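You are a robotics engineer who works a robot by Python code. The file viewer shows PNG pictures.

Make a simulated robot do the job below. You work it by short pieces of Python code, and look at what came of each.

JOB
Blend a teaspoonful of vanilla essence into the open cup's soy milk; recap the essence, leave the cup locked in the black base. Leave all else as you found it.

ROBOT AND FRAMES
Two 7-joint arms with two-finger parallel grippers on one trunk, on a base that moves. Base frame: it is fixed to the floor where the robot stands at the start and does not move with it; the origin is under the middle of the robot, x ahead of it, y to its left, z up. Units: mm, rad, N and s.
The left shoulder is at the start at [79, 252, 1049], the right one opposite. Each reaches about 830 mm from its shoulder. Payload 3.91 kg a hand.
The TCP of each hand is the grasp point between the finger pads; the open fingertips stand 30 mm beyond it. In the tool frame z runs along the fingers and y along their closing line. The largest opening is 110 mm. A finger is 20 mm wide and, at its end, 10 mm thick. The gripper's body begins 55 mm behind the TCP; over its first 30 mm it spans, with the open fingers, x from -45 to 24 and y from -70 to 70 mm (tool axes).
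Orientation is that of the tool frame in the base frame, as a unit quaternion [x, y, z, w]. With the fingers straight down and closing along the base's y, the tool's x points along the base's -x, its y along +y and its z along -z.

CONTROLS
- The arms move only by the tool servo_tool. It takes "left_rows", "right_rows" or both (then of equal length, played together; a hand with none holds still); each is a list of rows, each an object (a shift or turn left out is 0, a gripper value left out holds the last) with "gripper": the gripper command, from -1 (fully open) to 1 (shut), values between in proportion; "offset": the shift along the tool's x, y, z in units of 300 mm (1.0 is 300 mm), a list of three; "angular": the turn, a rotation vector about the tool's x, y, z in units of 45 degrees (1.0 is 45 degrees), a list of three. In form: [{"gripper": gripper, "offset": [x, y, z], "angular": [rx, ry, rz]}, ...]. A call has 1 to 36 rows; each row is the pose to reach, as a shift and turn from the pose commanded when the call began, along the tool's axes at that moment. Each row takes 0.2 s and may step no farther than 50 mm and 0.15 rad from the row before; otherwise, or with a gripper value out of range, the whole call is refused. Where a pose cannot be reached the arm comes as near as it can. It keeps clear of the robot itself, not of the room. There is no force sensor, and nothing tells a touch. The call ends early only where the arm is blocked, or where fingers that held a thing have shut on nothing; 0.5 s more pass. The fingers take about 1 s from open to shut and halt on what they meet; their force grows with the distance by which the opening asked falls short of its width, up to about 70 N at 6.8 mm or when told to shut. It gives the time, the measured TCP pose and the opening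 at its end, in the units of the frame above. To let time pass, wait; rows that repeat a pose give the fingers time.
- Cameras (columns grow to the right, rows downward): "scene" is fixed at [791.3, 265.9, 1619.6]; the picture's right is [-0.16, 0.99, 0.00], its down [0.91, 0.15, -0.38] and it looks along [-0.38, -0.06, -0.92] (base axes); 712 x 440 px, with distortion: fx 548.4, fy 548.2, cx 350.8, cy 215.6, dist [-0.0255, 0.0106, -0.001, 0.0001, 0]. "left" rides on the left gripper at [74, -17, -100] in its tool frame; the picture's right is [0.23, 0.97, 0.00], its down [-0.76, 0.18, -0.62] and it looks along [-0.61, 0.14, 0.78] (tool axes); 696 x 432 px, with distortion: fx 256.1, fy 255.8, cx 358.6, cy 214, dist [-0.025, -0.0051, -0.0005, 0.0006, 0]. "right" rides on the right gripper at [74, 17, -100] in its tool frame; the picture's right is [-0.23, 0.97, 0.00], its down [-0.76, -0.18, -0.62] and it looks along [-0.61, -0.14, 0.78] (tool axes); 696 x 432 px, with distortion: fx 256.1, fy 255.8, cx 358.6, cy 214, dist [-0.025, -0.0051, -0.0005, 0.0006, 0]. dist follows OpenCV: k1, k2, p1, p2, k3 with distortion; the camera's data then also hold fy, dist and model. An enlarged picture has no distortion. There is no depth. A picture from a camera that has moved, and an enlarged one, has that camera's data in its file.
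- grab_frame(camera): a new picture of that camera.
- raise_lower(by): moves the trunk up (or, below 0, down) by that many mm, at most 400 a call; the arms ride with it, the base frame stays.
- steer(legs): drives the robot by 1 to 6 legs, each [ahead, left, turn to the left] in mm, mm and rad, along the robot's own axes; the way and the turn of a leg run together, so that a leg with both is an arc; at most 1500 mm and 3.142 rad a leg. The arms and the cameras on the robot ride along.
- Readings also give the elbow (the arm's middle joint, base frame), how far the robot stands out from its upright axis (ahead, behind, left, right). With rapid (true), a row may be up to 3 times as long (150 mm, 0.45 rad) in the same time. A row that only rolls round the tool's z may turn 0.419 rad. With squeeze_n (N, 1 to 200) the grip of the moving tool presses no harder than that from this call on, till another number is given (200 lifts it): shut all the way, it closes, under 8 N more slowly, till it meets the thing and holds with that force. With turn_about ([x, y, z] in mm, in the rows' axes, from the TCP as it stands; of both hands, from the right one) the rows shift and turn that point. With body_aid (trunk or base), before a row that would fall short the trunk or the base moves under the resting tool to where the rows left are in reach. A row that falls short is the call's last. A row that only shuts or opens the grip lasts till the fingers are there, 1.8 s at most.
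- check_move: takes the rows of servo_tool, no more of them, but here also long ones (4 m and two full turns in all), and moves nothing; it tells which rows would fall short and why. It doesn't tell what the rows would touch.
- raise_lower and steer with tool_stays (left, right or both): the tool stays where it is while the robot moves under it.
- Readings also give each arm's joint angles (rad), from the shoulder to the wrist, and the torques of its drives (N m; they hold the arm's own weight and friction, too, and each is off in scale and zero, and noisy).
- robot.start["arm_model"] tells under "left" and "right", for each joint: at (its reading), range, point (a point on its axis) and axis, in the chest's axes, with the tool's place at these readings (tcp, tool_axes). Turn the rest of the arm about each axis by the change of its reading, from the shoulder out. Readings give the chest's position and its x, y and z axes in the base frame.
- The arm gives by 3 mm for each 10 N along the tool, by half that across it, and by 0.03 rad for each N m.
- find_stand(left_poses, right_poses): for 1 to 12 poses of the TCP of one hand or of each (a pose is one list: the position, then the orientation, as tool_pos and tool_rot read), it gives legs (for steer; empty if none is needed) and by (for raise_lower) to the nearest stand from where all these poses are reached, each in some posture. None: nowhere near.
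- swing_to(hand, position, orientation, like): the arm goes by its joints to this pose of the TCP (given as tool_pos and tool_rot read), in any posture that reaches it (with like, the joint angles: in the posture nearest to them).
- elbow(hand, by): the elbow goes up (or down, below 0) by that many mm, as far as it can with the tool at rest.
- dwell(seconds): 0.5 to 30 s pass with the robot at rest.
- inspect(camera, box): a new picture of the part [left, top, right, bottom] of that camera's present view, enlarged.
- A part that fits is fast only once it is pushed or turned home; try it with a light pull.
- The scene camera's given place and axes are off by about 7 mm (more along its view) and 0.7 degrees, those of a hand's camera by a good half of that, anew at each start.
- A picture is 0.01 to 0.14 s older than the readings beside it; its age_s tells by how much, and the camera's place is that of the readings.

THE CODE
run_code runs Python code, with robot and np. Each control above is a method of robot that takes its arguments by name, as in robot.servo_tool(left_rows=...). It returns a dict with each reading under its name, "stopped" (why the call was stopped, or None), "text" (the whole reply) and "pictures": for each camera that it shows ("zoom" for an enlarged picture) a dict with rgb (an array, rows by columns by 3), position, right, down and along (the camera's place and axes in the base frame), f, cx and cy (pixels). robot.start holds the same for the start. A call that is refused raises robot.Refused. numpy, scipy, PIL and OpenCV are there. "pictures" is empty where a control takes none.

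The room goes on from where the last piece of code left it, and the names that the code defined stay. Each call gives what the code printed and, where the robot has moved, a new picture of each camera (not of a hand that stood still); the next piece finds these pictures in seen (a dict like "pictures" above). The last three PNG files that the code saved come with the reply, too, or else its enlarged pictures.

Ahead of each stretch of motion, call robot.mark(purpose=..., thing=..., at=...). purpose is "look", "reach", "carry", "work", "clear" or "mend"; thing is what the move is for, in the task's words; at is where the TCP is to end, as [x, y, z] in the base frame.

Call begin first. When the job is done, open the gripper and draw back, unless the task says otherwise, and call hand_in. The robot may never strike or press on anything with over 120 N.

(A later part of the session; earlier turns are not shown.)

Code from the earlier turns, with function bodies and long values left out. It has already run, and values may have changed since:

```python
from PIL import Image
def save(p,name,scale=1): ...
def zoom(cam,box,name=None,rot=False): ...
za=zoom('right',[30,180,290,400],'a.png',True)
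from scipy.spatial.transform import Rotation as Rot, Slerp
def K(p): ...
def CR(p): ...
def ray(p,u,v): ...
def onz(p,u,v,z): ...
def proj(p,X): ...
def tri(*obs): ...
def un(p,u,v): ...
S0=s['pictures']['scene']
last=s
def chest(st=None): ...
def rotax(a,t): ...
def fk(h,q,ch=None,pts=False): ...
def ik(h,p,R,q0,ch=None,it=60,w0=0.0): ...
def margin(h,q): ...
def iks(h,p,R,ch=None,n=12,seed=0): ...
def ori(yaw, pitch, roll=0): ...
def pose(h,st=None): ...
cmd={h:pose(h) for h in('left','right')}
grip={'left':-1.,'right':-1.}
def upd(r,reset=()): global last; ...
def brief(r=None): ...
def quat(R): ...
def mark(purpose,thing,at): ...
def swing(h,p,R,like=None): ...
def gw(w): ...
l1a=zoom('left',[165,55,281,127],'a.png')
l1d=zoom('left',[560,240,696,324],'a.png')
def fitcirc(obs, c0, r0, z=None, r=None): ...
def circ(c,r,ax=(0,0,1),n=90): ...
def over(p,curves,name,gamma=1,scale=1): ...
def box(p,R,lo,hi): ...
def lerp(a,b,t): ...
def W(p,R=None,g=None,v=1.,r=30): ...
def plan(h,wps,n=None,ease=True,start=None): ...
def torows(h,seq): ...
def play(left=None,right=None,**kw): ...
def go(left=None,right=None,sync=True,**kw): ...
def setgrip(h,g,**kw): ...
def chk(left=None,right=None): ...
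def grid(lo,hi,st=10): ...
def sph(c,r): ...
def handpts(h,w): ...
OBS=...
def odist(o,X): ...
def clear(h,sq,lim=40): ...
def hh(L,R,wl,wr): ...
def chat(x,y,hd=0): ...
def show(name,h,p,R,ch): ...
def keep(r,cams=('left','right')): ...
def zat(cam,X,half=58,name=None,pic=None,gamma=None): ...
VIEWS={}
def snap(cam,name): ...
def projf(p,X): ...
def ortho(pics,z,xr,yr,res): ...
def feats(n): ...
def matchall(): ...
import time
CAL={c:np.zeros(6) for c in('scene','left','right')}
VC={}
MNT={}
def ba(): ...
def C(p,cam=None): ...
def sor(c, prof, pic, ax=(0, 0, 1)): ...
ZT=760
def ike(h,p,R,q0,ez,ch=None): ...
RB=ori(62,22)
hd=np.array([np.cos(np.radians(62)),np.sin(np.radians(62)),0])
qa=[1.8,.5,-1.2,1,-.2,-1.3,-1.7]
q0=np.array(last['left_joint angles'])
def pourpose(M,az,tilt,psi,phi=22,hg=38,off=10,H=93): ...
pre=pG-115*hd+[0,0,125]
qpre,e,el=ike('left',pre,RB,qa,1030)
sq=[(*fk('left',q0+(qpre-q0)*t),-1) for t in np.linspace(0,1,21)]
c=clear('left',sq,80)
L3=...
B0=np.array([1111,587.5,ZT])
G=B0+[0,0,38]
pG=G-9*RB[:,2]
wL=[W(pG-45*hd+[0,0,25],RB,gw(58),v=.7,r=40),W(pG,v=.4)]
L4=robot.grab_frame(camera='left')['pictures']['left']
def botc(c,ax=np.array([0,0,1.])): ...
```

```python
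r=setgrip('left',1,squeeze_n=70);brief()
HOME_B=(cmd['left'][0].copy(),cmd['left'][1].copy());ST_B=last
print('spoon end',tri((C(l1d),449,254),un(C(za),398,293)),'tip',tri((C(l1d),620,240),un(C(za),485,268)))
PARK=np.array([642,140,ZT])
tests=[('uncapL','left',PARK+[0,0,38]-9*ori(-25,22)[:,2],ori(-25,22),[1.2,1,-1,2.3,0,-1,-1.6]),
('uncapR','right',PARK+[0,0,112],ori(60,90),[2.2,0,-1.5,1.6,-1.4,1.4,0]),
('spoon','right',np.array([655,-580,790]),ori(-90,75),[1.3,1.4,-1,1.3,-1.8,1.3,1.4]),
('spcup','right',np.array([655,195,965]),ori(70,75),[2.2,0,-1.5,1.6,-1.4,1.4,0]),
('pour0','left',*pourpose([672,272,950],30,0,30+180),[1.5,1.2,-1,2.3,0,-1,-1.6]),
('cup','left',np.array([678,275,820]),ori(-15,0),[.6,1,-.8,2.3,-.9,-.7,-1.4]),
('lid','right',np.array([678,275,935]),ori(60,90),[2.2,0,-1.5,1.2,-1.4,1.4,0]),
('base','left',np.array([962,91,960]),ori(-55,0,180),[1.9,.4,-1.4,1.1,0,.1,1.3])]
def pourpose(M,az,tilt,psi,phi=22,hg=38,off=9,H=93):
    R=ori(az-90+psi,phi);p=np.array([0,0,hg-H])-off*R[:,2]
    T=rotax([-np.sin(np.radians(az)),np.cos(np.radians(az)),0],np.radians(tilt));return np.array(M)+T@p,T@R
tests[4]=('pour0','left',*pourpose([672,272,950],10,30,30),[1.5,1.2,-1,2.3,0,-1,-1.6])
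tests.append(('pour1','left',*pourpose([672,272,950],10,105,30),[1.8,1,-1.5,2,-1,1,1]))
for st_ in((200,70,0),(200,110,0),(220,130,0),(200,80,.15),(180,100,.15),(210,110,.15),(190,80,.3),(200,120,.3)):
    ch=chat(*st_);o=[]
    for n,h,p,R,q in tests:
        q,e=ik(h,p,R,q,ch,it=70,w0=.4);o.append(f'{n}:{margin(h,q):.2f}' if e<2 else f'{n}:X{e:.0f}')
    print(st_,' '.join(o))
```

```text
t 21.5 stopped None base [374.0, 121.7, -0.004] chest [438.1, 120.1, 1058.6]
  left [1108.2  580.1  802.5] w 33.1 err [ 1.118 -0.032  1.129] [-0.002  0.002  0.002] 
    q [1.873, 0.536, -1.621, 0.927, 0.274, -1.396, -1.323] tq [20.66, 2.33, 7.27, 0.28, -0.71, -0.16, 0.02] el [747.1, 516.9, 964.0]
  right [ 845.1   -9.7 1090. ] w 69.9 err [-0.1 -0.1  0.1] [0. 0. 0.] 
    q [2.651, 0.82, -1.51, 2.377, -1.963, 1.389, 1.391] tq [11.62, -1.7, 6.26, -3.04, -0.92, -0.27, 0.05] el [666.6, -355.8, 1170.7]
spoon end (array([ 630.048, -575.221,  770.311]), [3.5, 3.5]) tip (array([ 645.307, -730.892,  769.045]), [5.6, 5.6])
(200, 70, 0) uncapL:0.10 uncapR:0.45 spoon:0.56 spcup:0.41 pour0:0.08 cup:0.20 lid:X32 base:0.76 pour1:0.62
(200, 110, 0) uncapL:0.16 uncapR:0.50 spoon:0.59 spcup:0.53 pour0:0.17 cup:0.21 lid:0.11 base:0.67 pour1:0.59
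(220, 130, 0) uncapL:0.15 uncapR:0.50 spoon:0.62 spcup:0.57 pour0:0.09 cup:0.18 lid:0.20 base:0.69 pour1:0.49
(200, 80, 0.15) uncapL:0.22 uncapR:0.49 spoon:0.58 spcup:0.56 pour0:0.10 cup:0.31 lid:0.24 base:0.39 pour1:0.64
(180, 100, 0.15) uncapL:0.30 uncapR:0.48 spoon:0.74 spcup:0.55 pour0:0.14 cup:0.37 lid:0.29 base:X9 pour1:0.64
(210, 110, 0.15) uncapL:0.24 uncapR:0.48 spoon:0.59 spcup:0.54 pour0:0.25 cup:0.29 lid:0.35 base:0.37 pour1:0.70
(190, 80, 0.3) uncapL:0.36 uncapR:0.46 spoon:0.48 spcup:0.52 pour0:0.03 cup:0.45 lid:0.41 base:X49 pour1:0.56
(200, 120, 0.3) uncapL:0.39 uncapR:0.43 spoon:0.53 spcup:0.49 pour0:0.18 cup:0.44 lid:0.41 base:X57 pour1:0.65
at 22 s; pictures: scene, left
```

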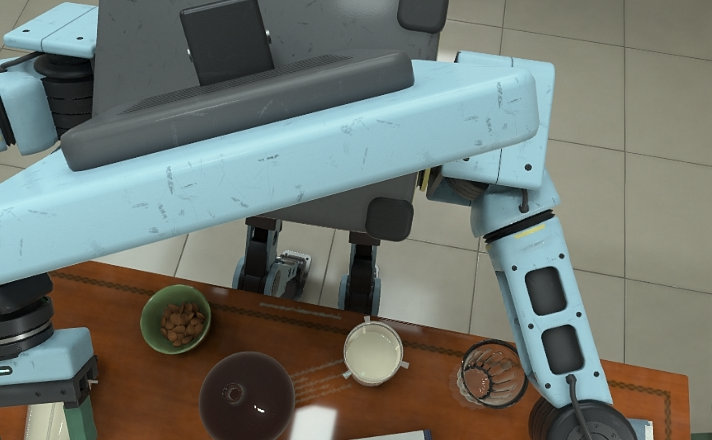

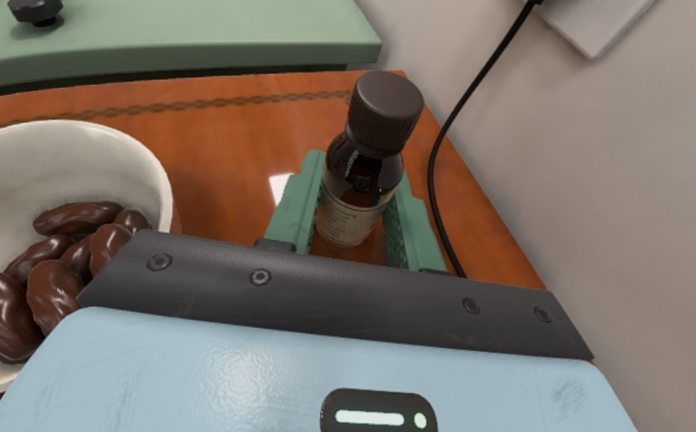

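```python
OBS.pop('bottle')
wL=[W(pG+[0,0,90]-15*hd,v=.6,r=60),W([900,240,1040],ori(0,22))]
chk(left=wL)
mark('carry','vanilla essence',wL[-1]['p'])
r=go(left=wL);brief()
def walk(x,y,hd_):
    x0,y0,h0=last['robot x, y, heading'];d=rotax([0,0,1],-h0)[:2,:2]@[x-x0,y-y0];t=hd_-h0
    V=np.eye(2) if abs(t)<1e-4 else np.array([[np.sin(t),np.cos(t)-1],[1-np.cos(t),np.sin(t)]])/t
    v=np.linalg.solve(V,d);return upd(robot.steer(legs=[[float(v[0]),float(v[1]),float(t)]]),('left','right'))
if not r['stopped']:
    snap('left','L5');l5base=zat('left',[962,91,870],70,'a.png',gamma=.55)
    mark('carry','vanilla essence',[712,307,1040])
    r=walk(210,110,.15);brief()
```

```text
left 14 rows: every row is in reach | clear {'dates': 11, 'book': 36, 'table': 32}
t 24.8 stopped None base [374.0, 121.7, -0.004] chest [438.1, 120.2, 1059.0]
  left [ 898.4  239.1 1040.1] w 33.4 err [-1.6 -0.9  0.1] [ 0.004 -0.002 -0.002] 
    q [2.262, 0.644, -1.454, 2.342, 0.572, -1.728, -1.587] tq [14.07, 1.31, 9.72, -1.04, -0.93, 0.18, -0.05] el [736.6, 548.7, 1084.9]
  right [ 845.2   -9.5 1090. ] w 69.9 err [0.  0.1 0.1] [-0.001 -0.002 -0.003] 
    q [2.651, 0.82, -1.511, 2.377, -1.965, 1.389, 1.391] tq [11.73, -1.45, 6.33, -2.98, -0.89, -0.32, 0.05] el [666.6, -355.8, 1170.7]
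t 26.6 stopped None base [203.1, 110.9, 0.145] chest [269.4, 117.1, 1059.3]
  left [ 706.4  305.8 1039.7] w 33.4 err [0. 0. 0.] [0. 0. 0.] 
    q [2.262, 0.646, -1.454, 2.34, 0.572, -1.728, -1.587] tq [14.68, 0.75, 9.52, -0.77, -0.91, 0.04, 0.03] el [501.0, 584.7, 1081.9]
  right [ 689.2   50.6 1090.2] w 69.9 err [0. 0. 0.] [0. 0. 0.] 
    q [2.651, 0.82, -1.511, 2.377, -1.965, 1.389, 1.391] tq [12.08, -1.35, 6.18, -2.74, -0.93, -0.27, 0.07] el [567.8, -317.8, 1170.4]
at 27 s; pictures: scene, right, left, a.png
```

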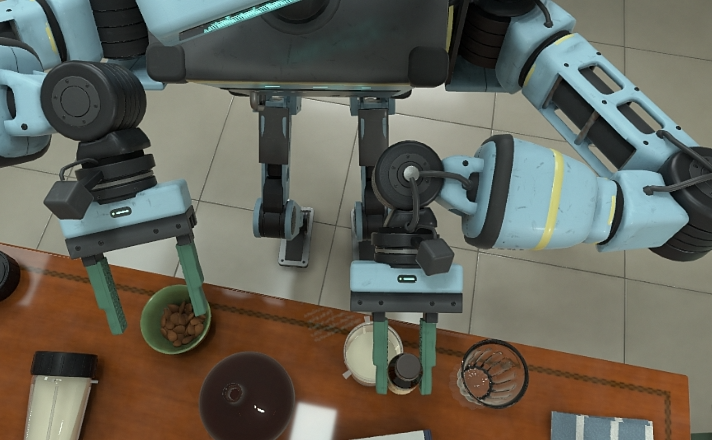

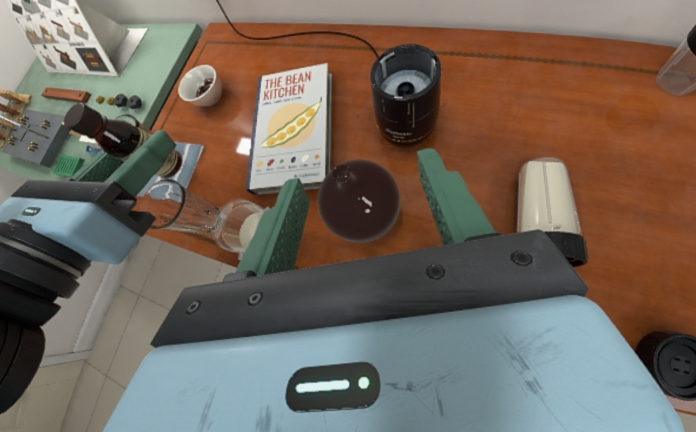

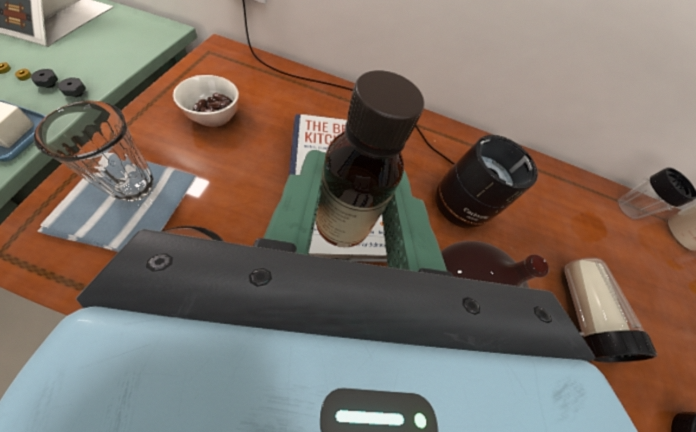

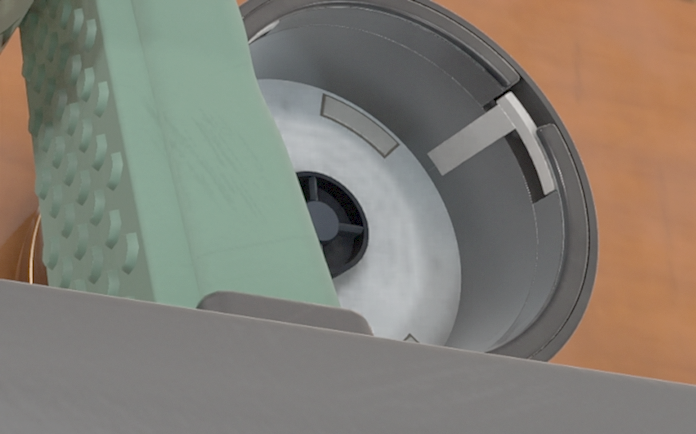

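```python
R3=snap('right','R3');L6=snap('left','L6');R3['cam']='right';L6['cam']='left'
r3base=zat('right',[962,91,870],60);l6base=zat('left',[962,91,870],60)
import io,contextlib,types
with contextlib.redirect_stdout(io.StringIO()): matchall()
print(ba.__code__.co_consts)
```

```text
(None, 4, 0, 1, 'full', 'position', ('axis',), 2, -1, (6, 6, 10, 0.01, 0.01, 0.01), (3, 3, 5, 0.006, 0.006, 0.006), (0.6, 0.6, 0.6, 0.0015, 0.0015, 0.0015), 1.5, 10, 30, 'left', <code object ev at 0x56079be01390, file "code17", line 23>, <code object scr at 0x560799f055c0, file "code17", line 33>, <code object res at 0x560799c9e300, file "code17", line 40>, 0.3, -2, ((40, 0), (6, 8), (3, 5), (2.5, 4)), 5, 3, 1.0, 6, 1000, 'sd', 'cam', 'scene', 18, 24, 'planes', 'screws', -6, (23, 45, 25, -66), 'rms', 'view max')
at 27 s; pictures: 122_zoom.png, 124_zoom.png, 126_zoom.png
```

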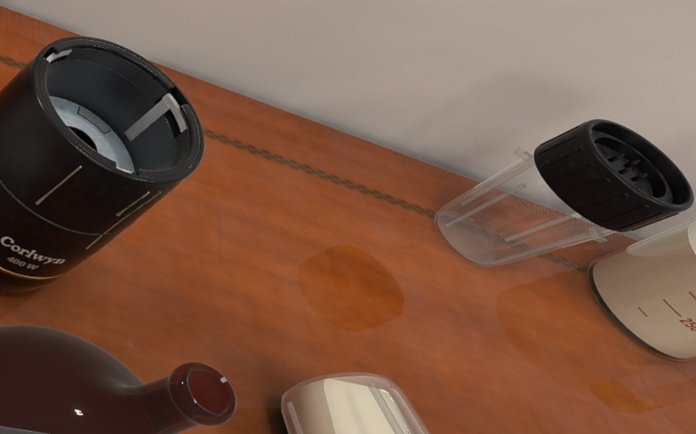

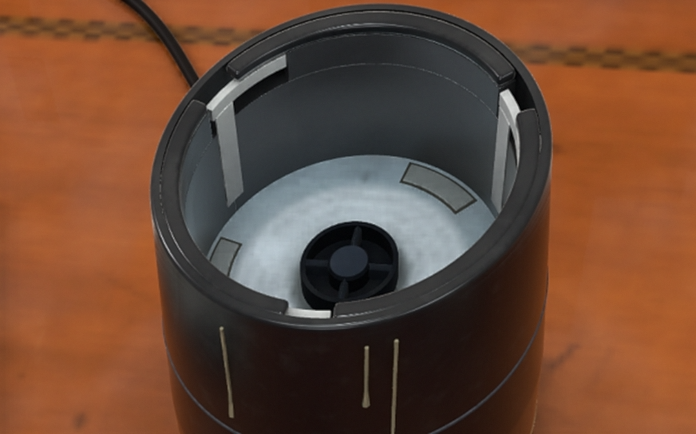

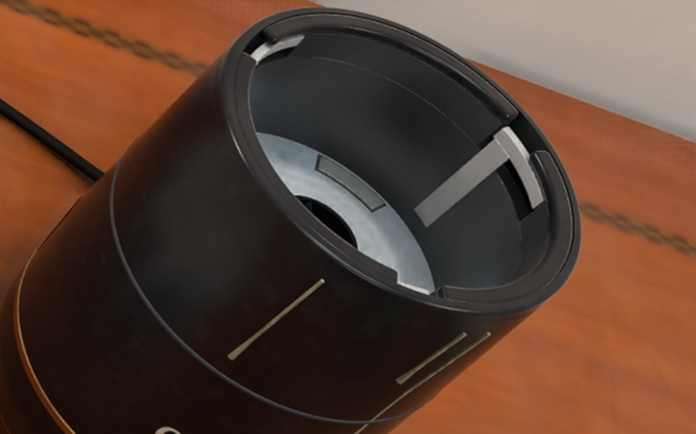

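```python
cs=list(ba.__code__.co_consts);cs[cs.index((0.6,0.6,0.6,0.0015,0.0015,0.0015))]=(1.1,1.1,1.1,.002,.002,.002);cs[cs.index(0.3)]=0.37
ba=types.FunctionType(ba.__code__.replace(co_consts=tuple(cs)),globals());t0=time.time();ba();print(time.time()-t0)
pl,Rl=pose('left')
BT=HOME_B[1].T@(B0-HOME_B[0]);BA_=HOME_B[1].T@[0,0,1.]
bf=pl+Rl@BT;bax=Rl@BA_
S3=robot.grab_frame(camera='scene')['pictures']['scene'];S3['cam']='scene'
s3b=zat('scene',bf+50*bax-[40,0,0],150);r3b=zat('right',bf+50*bax,90)
over(C(s3b),botc(bf,bax)+[[pl+Rl@[83,-19,-112]]],'a.png',.7);over(C(r3b),botc(bf,bax),'b.png',.7)
over(C(S0),[circ([762,120,835],68),circ(PARK,17),circ([666,-18,805],52),np.array([[590,-400,760],[590,700,760]]),np.array([[600,-400,760],[600,700,760]]),circ([640,-130,760],12)],'c.png',.8,1.6)
```

```text
scene [-0.023  6.286  3.56 ] [ 9.194 -1.838 -4.292] sd [1.25  2.717 1.45 ] [3.159 1.36  0.736]
left [0.976 1.624 3.638] [-0.559 -0.156  2.159] sd [0.196 0.463 1.26 ] [0.876 0.796 0.644]
right [-1.736 -0.741 -6.222] [  0.706 -10.961   9.973] sd [0.204 0.465 1.269] [1.021 0.938 0.75 ]
planes [  0.    758.984 779.402] [1.147 1.323] screws [ 22.488  45.798  25.129 -62.787] 1.8390086271351942 rms 0.38912257183795873 view max 2.3054542316719884
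11.869848251342773
at 27 s; pictures: a.png, b.png, c.png
```

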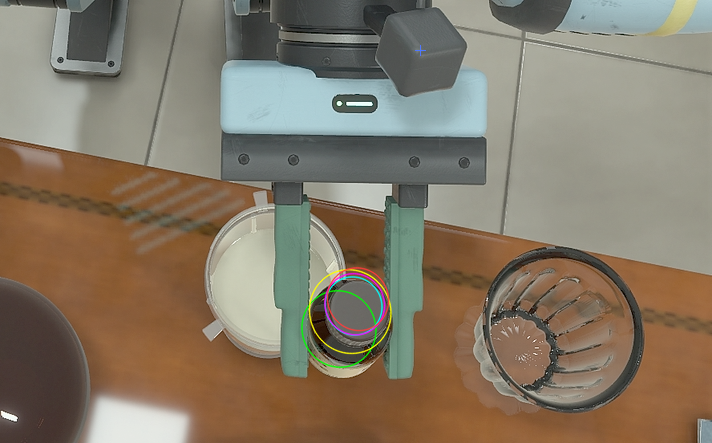

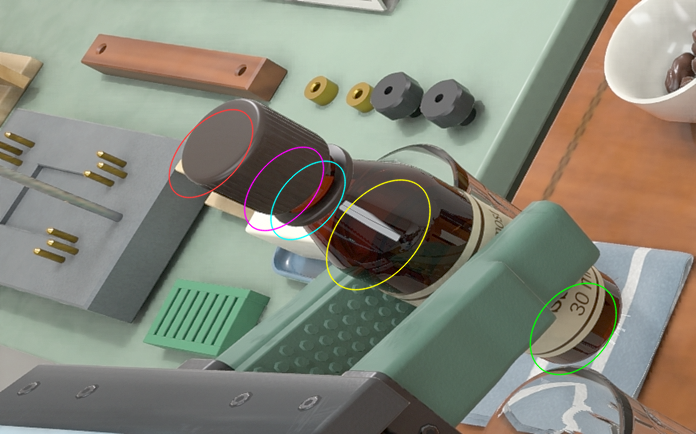

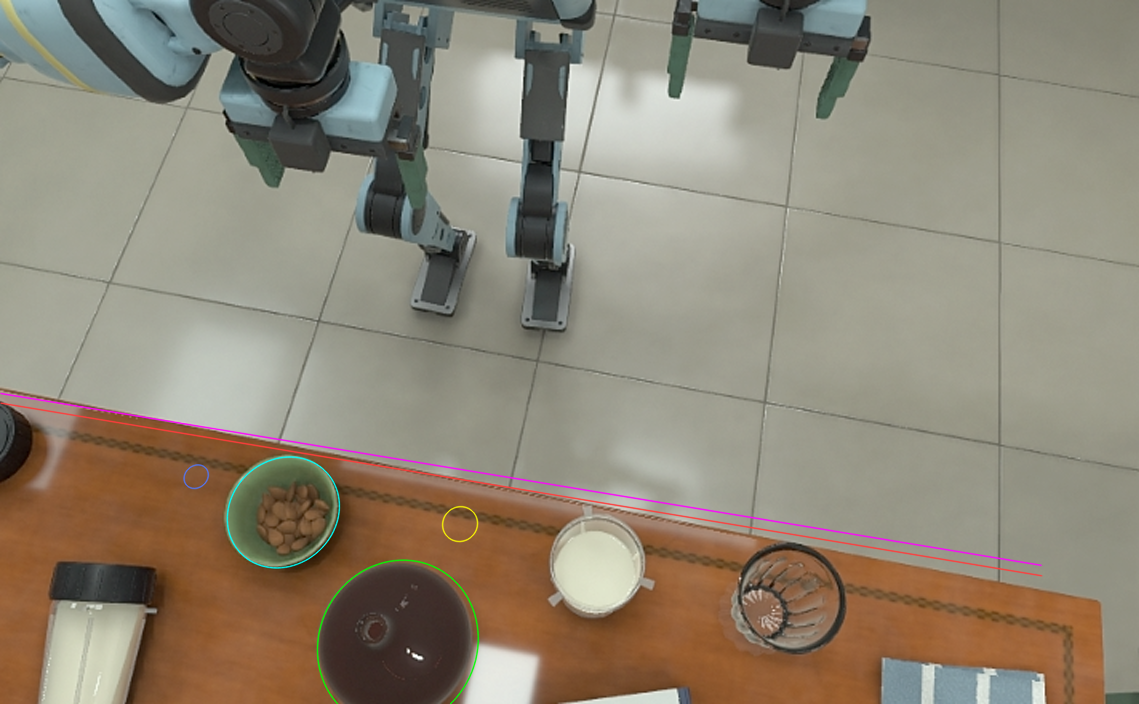

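```python
l6cap=zat('left',bf+85*bax,80,'a.png',gamma=.55)
s3c=zat('scene',bf+60*bax,60,'b.png',gamma=.55)
def inhand(p,h=None):
    # the hand's own camera, expressed in its tool frame
    h=h or p['cam'];p=p.get('raw',p);o,R=MNT[h];d=CAL[h];q=dict(p);q['position']=o+R@d[:3];q['right'],q['down'],q['along']=(R@Rot.from_rotvec(d[3:]).as_matrix()).T;return q
for c in('left','right'):
    print(c,np.mean([pose(c,V['st'])[1].T@(V['full']['position']-pose(c,V['st'])[0]) for V in VIEWS.values() if V['cam']==c],0),MNT[c][0])
print(fk('left',last['left_joint angles'])[0],pl,Rl.T@(L6['position']-pl),VC[tuple(np.round(L6['position'],1))])
```

```text
left [ 73.924 -16.379 -99.815] [ 74.2   -16.48  -99.208]
right [ 72.727  19.019 -99.751] [ 72.3    19.499 -99.824]
[ 708.825  305.876 1040.379] [ 706.4  305.8 1039.7] [ 74.537 -16.242 -99.238] [ 0.74  -0.688  0.548 -0.     0.     0.001]
at 27 s; pictures: a.png, b.png
```

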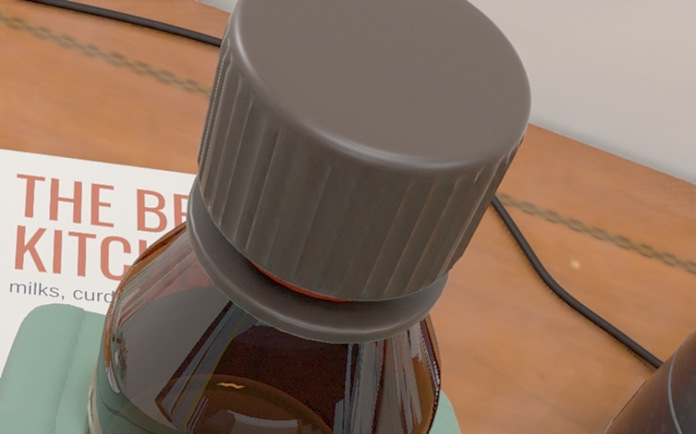

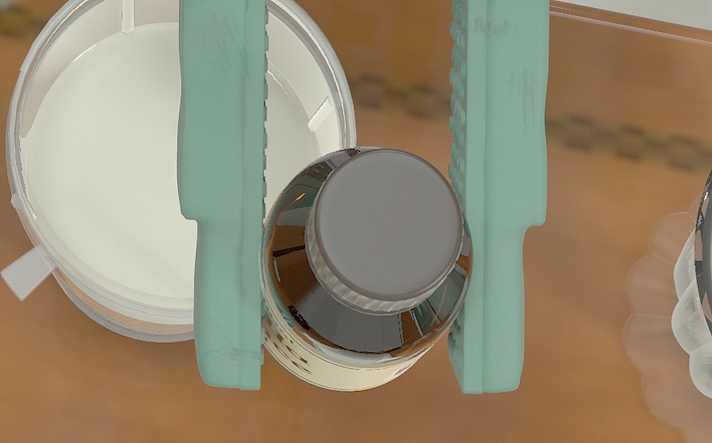

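```python
def reframe(p,o,R):
    q=dict(p);q['position']=R.T@(p['position']-o);q['right'],q['down'],q['along']=(R.T@CR(p)).T;return q
MNT['left']=(np.array([74,-16.6,-99.8]),MNT['left'][1]);CALH={'left':np.zeros(3),'right':np.zeros(3)}
MNT['right']=(np.array([73.3,18,-99.8]),MNT['right'][1])
with contextlib.redirect_stdout(io.StringIO()): ba()
print(CAL)
RU=ori(0,22).T  # upright frame in tool axes
l6c2=zoom('left',[310,60,470,160]);l6c2['cam']='left'
pu=reframe(inhand(l6cap),np.zeros(3),RU)
print('bottom edge',fitcirc([(pu,[(199,180),(215,222),(255,266),(310,291),(360,301),(410,293),(446,272)])],[10,0,38],12,r=12))
print('top edge',fitcirc([(pu,[(236,5),(228,45),(255,105),(320,152),(400,174),(470,172),(515,145),(531,95),(515,45),(470,3)])],[10,0,52],12,r=12))
for nm,pp in(('read',pl),('fk',fk('left',last['left_joint angles'])[0])):
    su=reframe(C(s3c),pp,Rl@RU);ru=reframe(C(r3b),pp,Rl@RU)
    print(nm,onz(su,389,225,53),onz(su,464,225,53),onz(ru,211,147,53),tri((su,389,225),(ru,211,147)))
```

```text
{'scene': array([-0.022,  5.173,  2.643,  0.008, -0.002, -0.004]), 'left': array([ 1.293,  0.939,  3.17 , -0.001, -0.   ,  0.002]), 'right': array([-0.229, -0.424, -6.684,  0.001, -0.011,  0.01 ])}
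bottom edge (array([14.009, -0.659, 37.812, 12.   ]), 0.07)
top edge (array([10.881, -0.086, 53.444, 12.   ]), 0.25)
read [12.585  0.596 53.   ] [12.394 12.486 53.   ] [10.837  2.734 53.   ] (array([11.506,  1.055, 53.33 ]), [1.2, 1.2])
fk [10.266  0.813 53.   ] [10.075 12.688 53.   ] [ 7.871  1.448 53.   ] (array([ 9.097,  1.338, 52.651]), [1.2, 1.2])
at 27 s; pictures: 136_zoom.png
```

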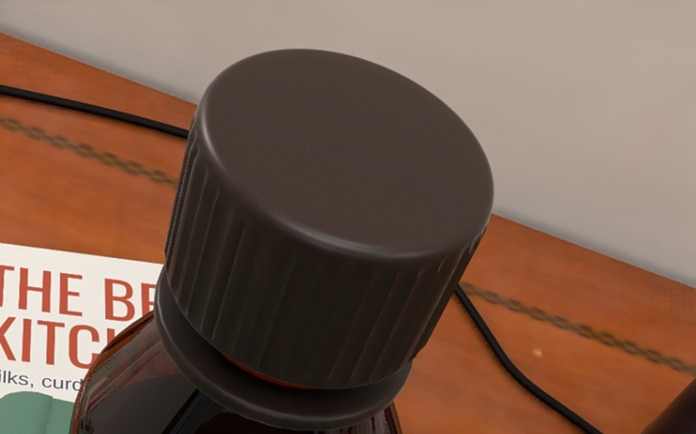

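```python
CAPT=RU@np.array([11.3,0,53.5])
UL=(np.array([640,160,895.]),ori(-20,22));capw=UL[0]+UL[1]@CAPT
OBS['vase']=('c',762,120,68,880);OBS['vneck']=('c',762,120,13,955)
wL=[W([655,180,985],ori(-12,22),r=80),W(*UL,v=.6)]
wR=[W([660,70,1095],ori(-10,65),r=150),W(capw+[0,0,45],ori(-45,90),gw(44),v=.8)]
sl=plan('left',wL);sr=plan('right',wR);n=max(len(sl),len(sr));sl+=[sl[-1]]*(n-len(sl));sr+=[sr[-1]]*(n-len(sr))
print([hh(a,b,34,50) for a,b in zip(sl,sr)],clear('left',sl),clear('right',sr))
t=robot.check_move(left_rows=torows('left',sl),right_rows=torows('right',sr))['text'];print(t)
```

```text
[np.float64(134.3), np.float64(108.3), np.float64(92.0), np.float64(93.0), np.float64(85.2), np.float64(92.0), np.float64(100.9), np.float64(102.5), np.float64(93.4), np.float64(80.4), np.float64(67.4), np.float64(55.7), np.float64(44.7), np.float64(34.8), np.float64(29.0)] {'cup': 32, 'vase': 32} {}
every row is in reach
at 27 s; pictures: scene
```

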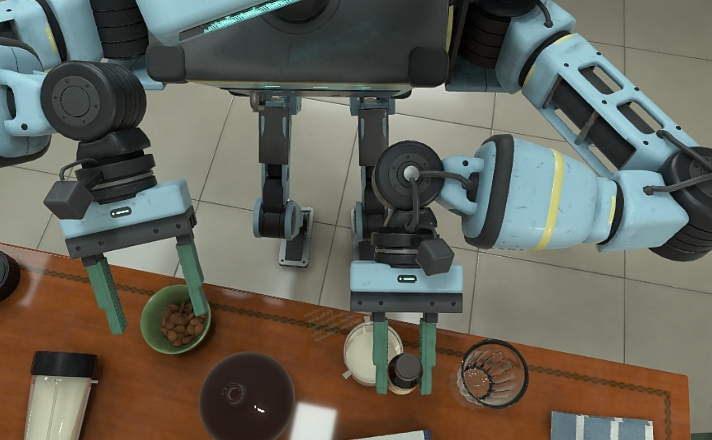

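```python
mark('reach','cap of the vanilla essence',wR[-1]['p'])
r=play(left=sl,right=sr);brief()
def full(c):
    p=robot.grab_frame(camera=c)['pictures'][c];p['cam']=c;return p
Rp=full('right');Lp=full('left')
rz=zat('right',capw,70,pic=Rp)
over(inhand(rz),[circ([0,0,45.5],12),circ([0,0,59.5],12),box(np.zeros(3),np.eye(3),(-10,22,0),(10,32,30)),box(np.zeros(3),np.eye(3),(-10,-32,0),(10,-22,30))],'a.png',.7)
```

```text
t 30.8 stopped None base [202.7, 110.8, 0.145] chest [268.9, 116.8, 1059.4]
  left [640.6 158.8 897. ] w 33.4 err [ 0.6 -1.2  2. ] [-0.002 -0.001 -0.001] 
    q [2.007, 0.407, -1.772, 2.417, 0.103, -1.513, -1.518] tq [13.76, 1.16, 9.2, 1.82, -0.92, -0.03, -0.04] el [539.8, 521.9, 997.4]
  right [650.9 155.3 991.9] w 43.0 err [ 0.281 -0.835 -1.6  ] [ 0.     0.    -0.003] 
    q [2.571, 0.29, -1.649, 1.749, -1.164, 1.548, 2.374] tq [15.94, 1.27, 7.34, -2.52, -0.02, -0.03, 0.0] el [627.9, -150.9, 1180.4]
at 31 s; pictures: scene, right, left, a.png
```

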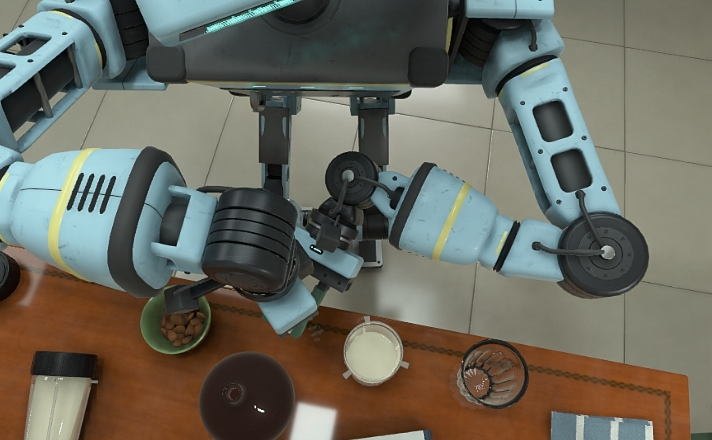

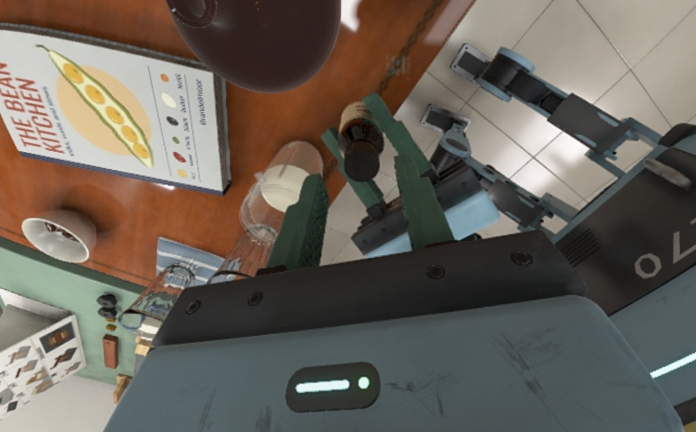

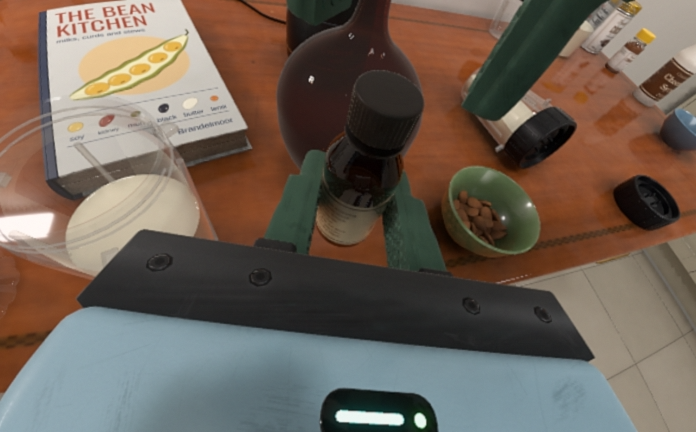

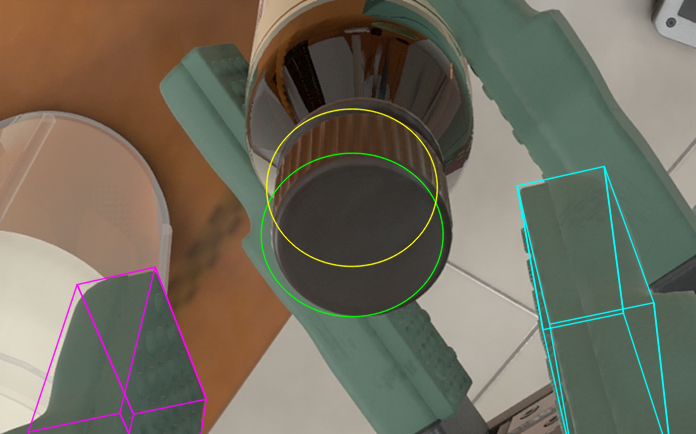

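```python
def W2(p,h=None,P=None):
    # hand camera placed by a given (default commanded) tool pose
    h=h or p['cam'];q=inhand(p,h);o,R=P or cmd[h];q['position']=o+R@q['position'];q['right'],q['down'],q['along']=(R@CR(q)).T;return q
def fing(P,w): return [box(*P,(-10,w/2,0),(10,w/2+10,30)),box(*P,(-10,-w/2-10,0),(10,-w/2,30))]
over(W2(Lp),fing(cmd['right'],44),'a.png',.6,1.6)
gp=capw+[0,0,17.5]+cmd['right'][1]@[0,1.3,0]
def turn(p0,a0,a1,dz,g,step=17):
    n=int(np.ceil(abs(a1-a0)/step))+1;w=np.ones(n);w[0]=w[-1]=.5;t=np.cumsum(w)/w.sum()
    return [(p0+[0,0,dz*x],ori(a0+(a1-a0)*x,90),g) for x in t]
sq=plan('right',[W(gp,v=.4)])+turn(gp,-45,250,2,1)
print([hh(cmd['left'],x,34,24) for x in sq])
print(robot.check_move(right_rows=torows('right',sq))['text'])
```

```text
[np.float64(23.3), np.float64(18.5), np.float64(16.3), np.float64(18.3), np.float64(16.5), np.float64(15.8), np.float64(14.2), np.float64(2.1), np.float64(6.8), np.float64(5.5), np.float64(5.5), np.float64(7.8), np.float64(22.8), np.float64(25.8), np.float64(22.7), np.float64(18.4), np.float64(22.8), np.float64(14.5), np.float64(2.1), np.float64(6.4), np.float64(5.5), np.float64(4.2)]
right hand would fall short: row 15, 16, 17, 18, 19, 20, 21, 22 (row 15: joint 1, 7 at its end (1 is at the shoulder); short by 2.0 mm and 2.094 rad; another posture of the arm reaches the last pose; with body_aid the robot looks for a place from which the rows are in reach)
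at 31 s; pictures: scene, a.png
```

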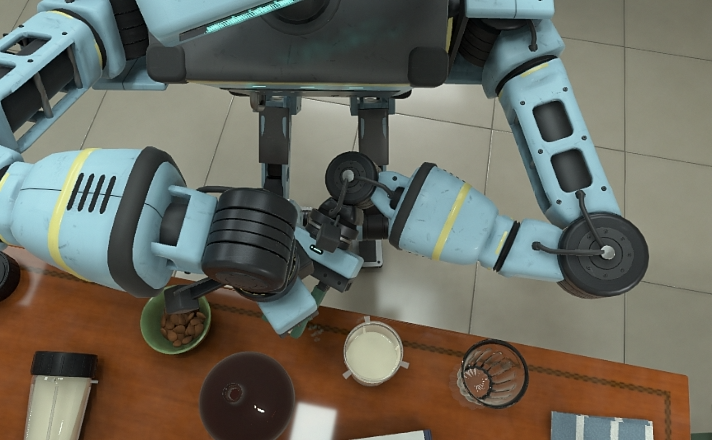

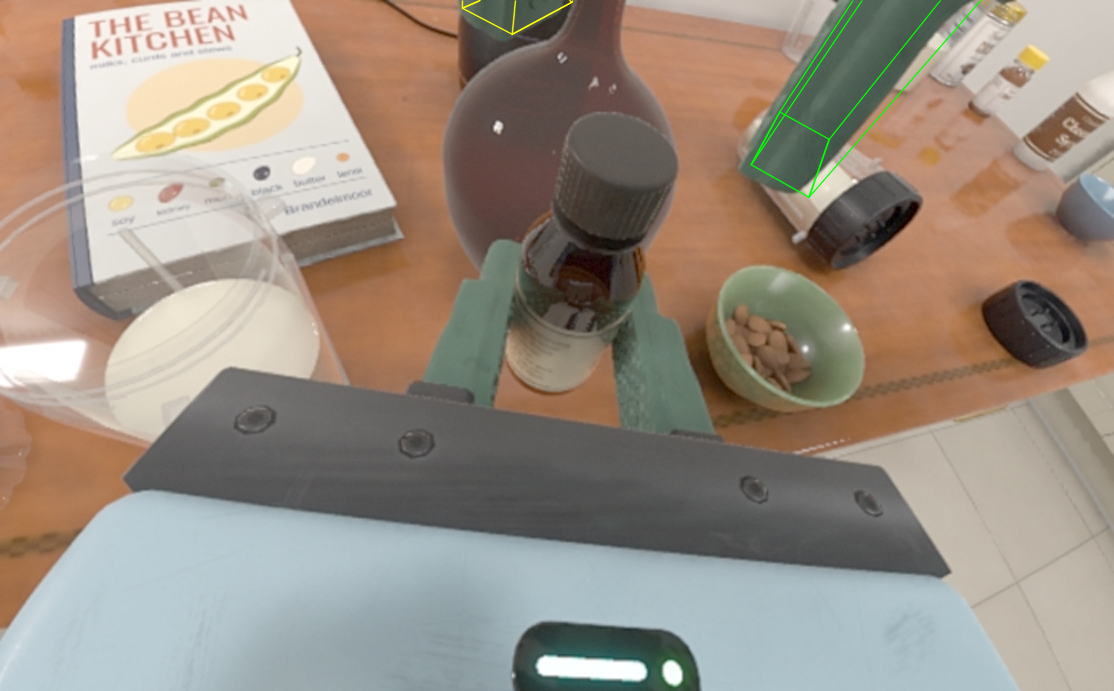

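```python
def torows(h,seq):
    p0,R0_=cmd[h];out=[];prev=np.zeros(3)
    for p,R,g in seq:
        rv=Rot.from_matrix(R0_.T@R).as_rotvec();a=np.linalg.norm(rv)
        if a>1e-6: rv=min((rv/a*(a+2*np.pi*k) for k in(-1,0,1)),key=lambda x:np.linalg.norm(x-prev))
        prev=rv;out.append(dict(gripper=float(np.clip(g,-1,1)),offset=np.round(R0_.T@(p-p0)/300,7).tolist(),angular=np.round(rv/(np.pi/4),7).tolist()))
    return out
def play(left=None,right=None,**kw):
    sq={h:list(x) for h,x in(('left',left),('right',right)) if x}
    n=max(len(x) for x in sq.values())
    for h in sq: sq[h]+=[sq[h][-1]]*(n-len(sq[h]))
    for i in range(0,n,36):
        j=min(n,i+36)
        r=upd(robot.servo_tool(**{h+'_rows':torows(h,sq[h][i:j]) for h in sq},**kw))
        if r['stopped']:
            print('STOPPED',r['stopped'])
            for h in sq: cmd[h]=pose(h)
            return r
        for h in sq: cmd[h]=sq[h][j-1][:2];grip[h]=sq[h][j-1][2]
    return r
gp=capw+[0,0,19.5]+cmd['right'][1]@[0,1.0,0]
sq=plan('right',[W(gp,v=.4)])+turn(gp,-45,250,2,1)
t=robot.check_move(right_rows=torows('right',sq))['text'];print(t)
mark('reach','cap of the vanilla essence',gp)
r=go(right=[W(gp,v=.4)]);brief()
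r=setgrip('right',1,squeeze_n=70);brief()
```

```text
every row is in reach
t 31.8 stopped None base [202.7, 110.8, 0.145] chest [269.0, 116.9, 1059.4]
  left [640.7 158.9 896.9] w 33.4 err [ 0.7 -1.1  1.9] [-0.002 -0.001 -0.001] 
    q [2.007, 0.407, -1.772, 2.417, 0.103, -1.513, -1.518] tq [13.75, 0.84, 9.1, 1.63, -0.94, 0.01, 0.01] el [539.8, 521.9, 997.4]
  right [649.7 156.1 967.9] w 43.0 err [-0.211  0.672 -0.1  ] [ 0.     0.    -0.003] 
    q [2.534, 0.295, -1.677, 1.784, -1.206, 1.506, 2.393] tq [15.78, 1.69, 7.6, -1.73, -0.11, -0.11, -0.02] el [632.4, -154.0, 1165.3]
t 32.3 stopped None base [202.7, 110.8, 0.145] chest [268.9, 116.9, 1059.4]
  left [640.7 159.  896.9] w 33.4 err [ 0.7 -1.   1.9] [-0.001  0.    -0.001] 
    q [2.007, 0.408, -1.77, 2.417, 0.103, -1.511, -1.518] tq [13.96, 0.63, 9.39, 2.07, -0.82, 0.01, -0.06] el [539.8, 521.9, 997.4]
  right [649.5 155.9 967.9] w 22.1 err [-0.411  0.472 -0.1  ] [-0.002  0.001 -0.003] 
    q [2.532, 0.295, -1.677, 1.784, -1.206, 1.506, 2.393] tq [16.0, 1.09, 7.81, -1.99, -0.1, -0.14, 0.08] el [631.2, -151.3, 1167.0]
at 32 s; pictures: scene, right
```

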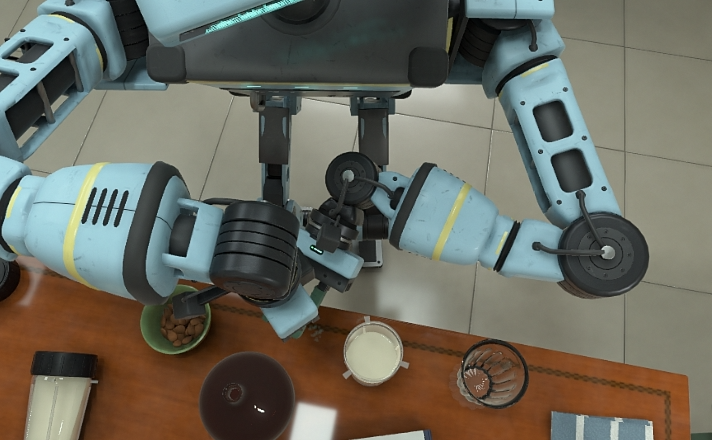

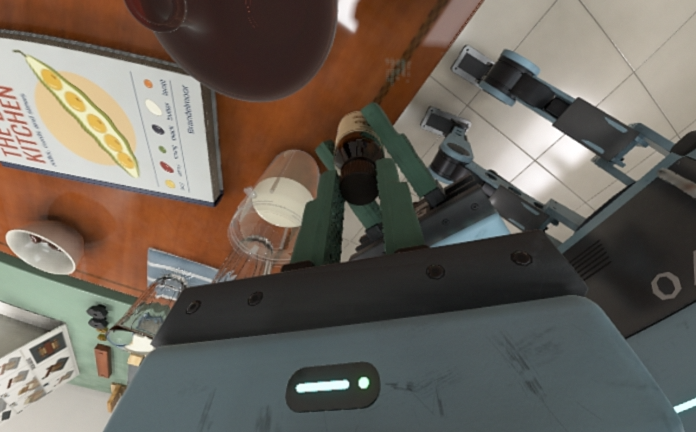

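```python
def Z(cam,box_):
    z=zoom(cam,box_);z['cam']=cam;return z
def side(ims,name,gamma=.6):
    h=min(i['rgb'].shape[0] for i in ims);Image.fromarray(np.hstack([(255*(i['rgb'][:h]/255.)**gamma).astype(np.uint8) for i in ims])).save(name)
LB=[260,40,500,250];RBX=[290,130,430,217]
lc0=Z('left',LB);rc0=Z('right',RBX)
over(lc0,[],'a.png',.5);over(inhand(rc0),[circ([0,0,20],12),circ([0,0,34],12)],'b.png',.5)
```

```text
at 32 s; pictures: a.png, b.png
```

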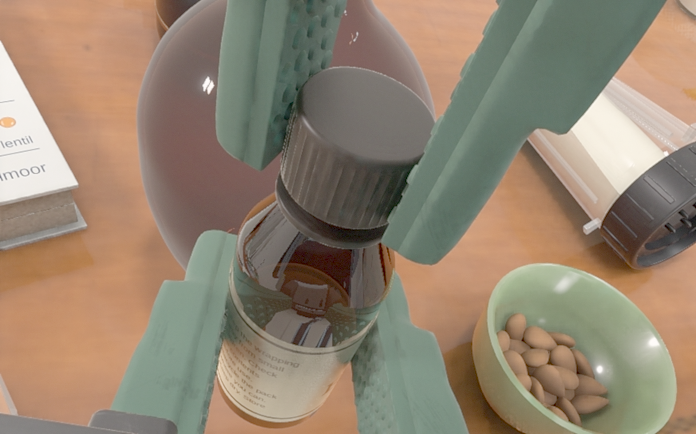

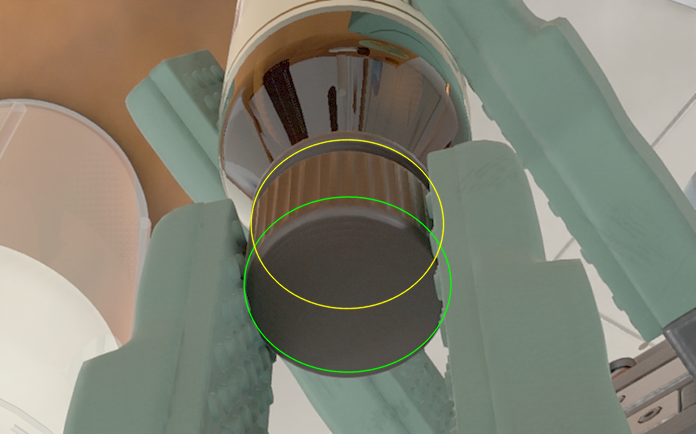

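```python
mark('work','cap of the vanilla essence',gp+[0,0,2.5])
r=play(right=turn(gp,-45,250,2.5,1,step=15));brief()
lc1=Z('left',LB);rc1=Z('right',RBX)
over(lc1,[],'a.png',.5);over(inhand(rc1),[circ([0,0,20],12),circ([0,0,34],12)],'b.png',.5)
```

```text
t 36.9 stopped None base [202.7, 110.8, 0.145] chest [268.1, 116.9, 1059.3]
  left [640.8 158.7 896.5] w 33.3 err [ 0.8 -1.3  1.5] [-0.002 -0.001 -0.001] 
    q [2.002, 0.407, -1.77, 2.416, 0.101, -1.511, -1.522] tq [14.67, 0.68, 10.43, 2.24, -1.21, 0.07, 0.02] el [543.2, 520.8, 997.0]
  right [652.  155.6 972. ] w 22.1 err [2.089 0.172 1.5  ] [0.005 0.003 0.001] 
    q [2.258, 0.286, -1.36, 1.784, -1.408, 1.778, -2.691] tq [15.58, 0.17, 7.0, -0.6, -0.32, -0.02, 0.04] el [653.9, -145.3, 1088.5]
at 37 s; pictures: scene, right, a.png, b.png
```

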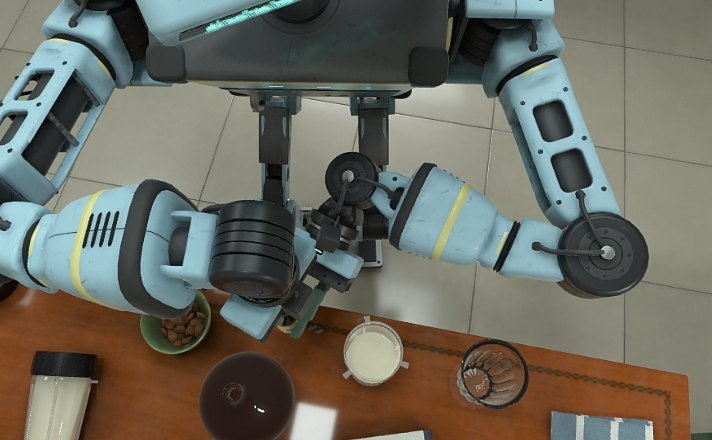

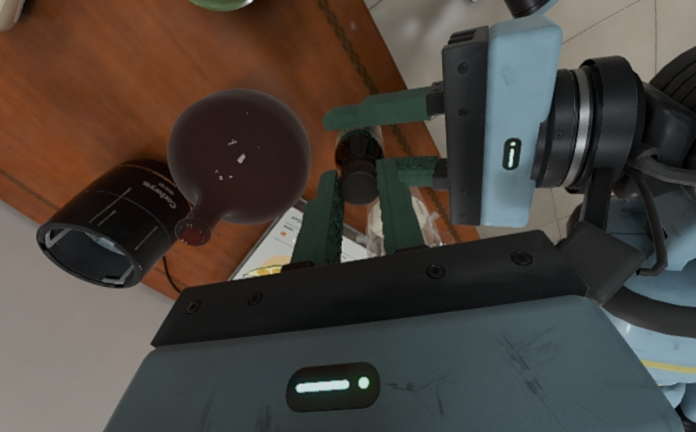

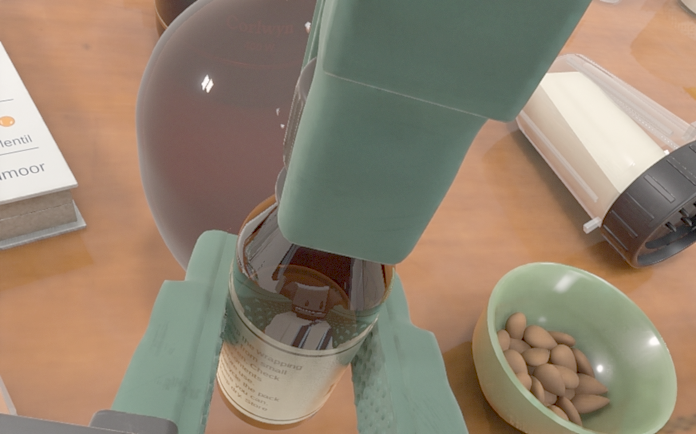

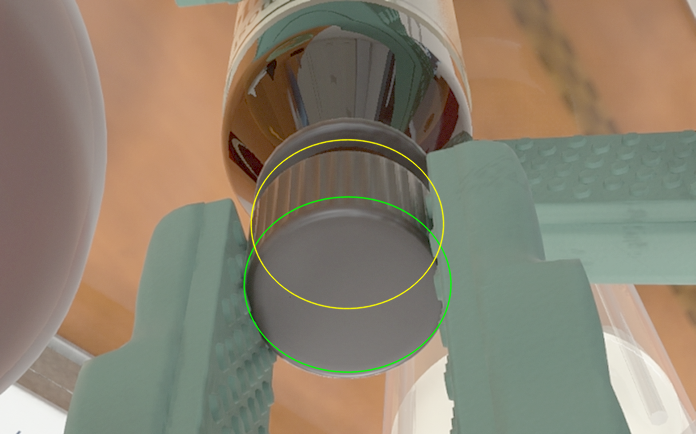

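```python
mark('work','cap of the vanilla essence',gp+[0,0,7.5])
r=go(right=[W(gp+[0,0,7.5],v=.2)]);brief()
rc2=Z('right',RBX);side([rc1,rc2],'a.png',.5)
```

```text
t 37.5 stopped None base [202.7, 110.8, 0.145] chest [268.1, 116.9, 1059.3]
  left [640.6 158.8 897.3] w 33.3 err [ 0.6 -1.2  2.3] [-0.002 -0.001 -0.001] 
    q [2.004, 0.408, -1.77, 2.417, 0.099, -1.511, -1.522] tq [13.29, 1.18, 8.92, 2.2, -0.91, -0.04, 0.02] el [541.8, 516.9, 997.2]
  right [651.3 155.5 975. ] w 22.1 err [ 1.389  0.072 -0.5  ] [ 0.005  0.003 -0.004] 
    q [2.265, 0.284, -1.354, 1.778, -1.403, 1.784, -2.688] tq [16.96, 0.0, 7.95, -0.51, 0.03, -0.08, 0.08] el [655.2, -146.8, 1090.6]
at 38 s; pictures: scene, right, a.png
```

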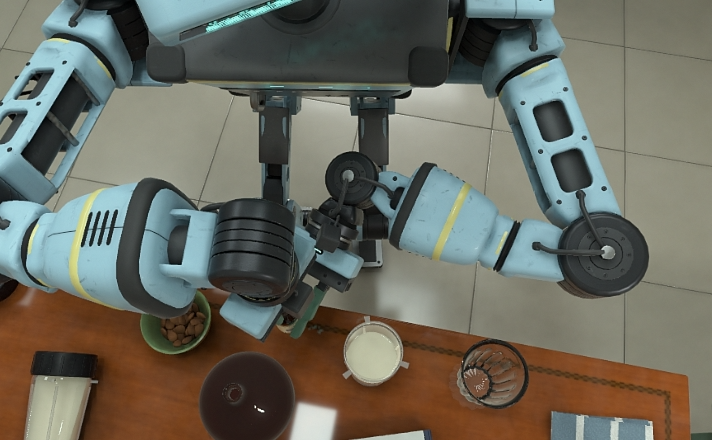

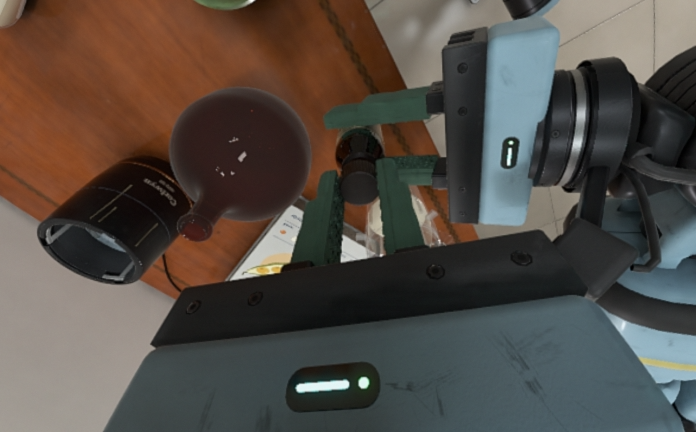

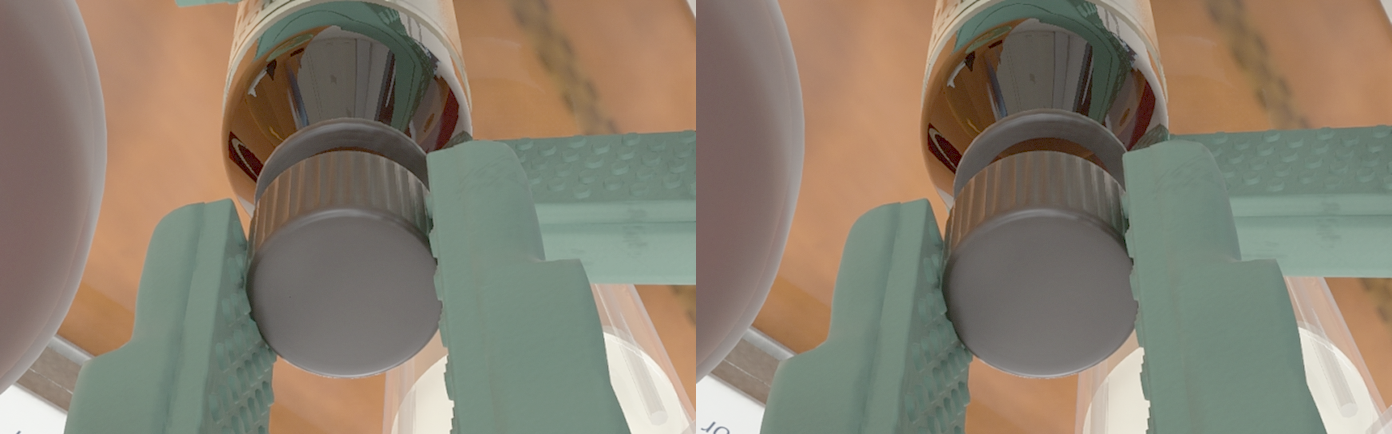

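```python
mark('work','cap of the vanilla essence',gp+[0,0,15])
r=go(right=[W(gp+[0,0,15],v=.2)]);brief()
rc3=Z('right',RBX);side([rc2,rc3],'a.png',.5)
```

```text
t 38.4 stopped None base [202.7, 110.8, 0.145] chest [268.1, 117.0, 1059.3]
  left [640.5 158.9 897. ] w 33.3 err [ 0.5 -1.1  2. ] [-0.002 -0.001 -0.001] 
    q [2.004, 0.408, -1.77, 2.417, 0.099, -1.511, -1.52] tq [13.53, 0.66, 9.1, 2.05, -0.9, -0.05, 0.0] el [543.0, 523.9, 995.7]
  right [651.7 155.5 982.5] w 22.1 err [ 1.789  0.072 -0.5  ] [ 0.003  0.002 -0.004] 
    q [2.278, 0.281, -1.344, 1.77, -1.391, 1.796, -2.688] tq [17.02, 0.04, 8.22, -0.73, 0.04, -0.02, 0.01] el [651.3, -144.9, 1096.7]
at 38 s; pictures: scene, right, a.png
```

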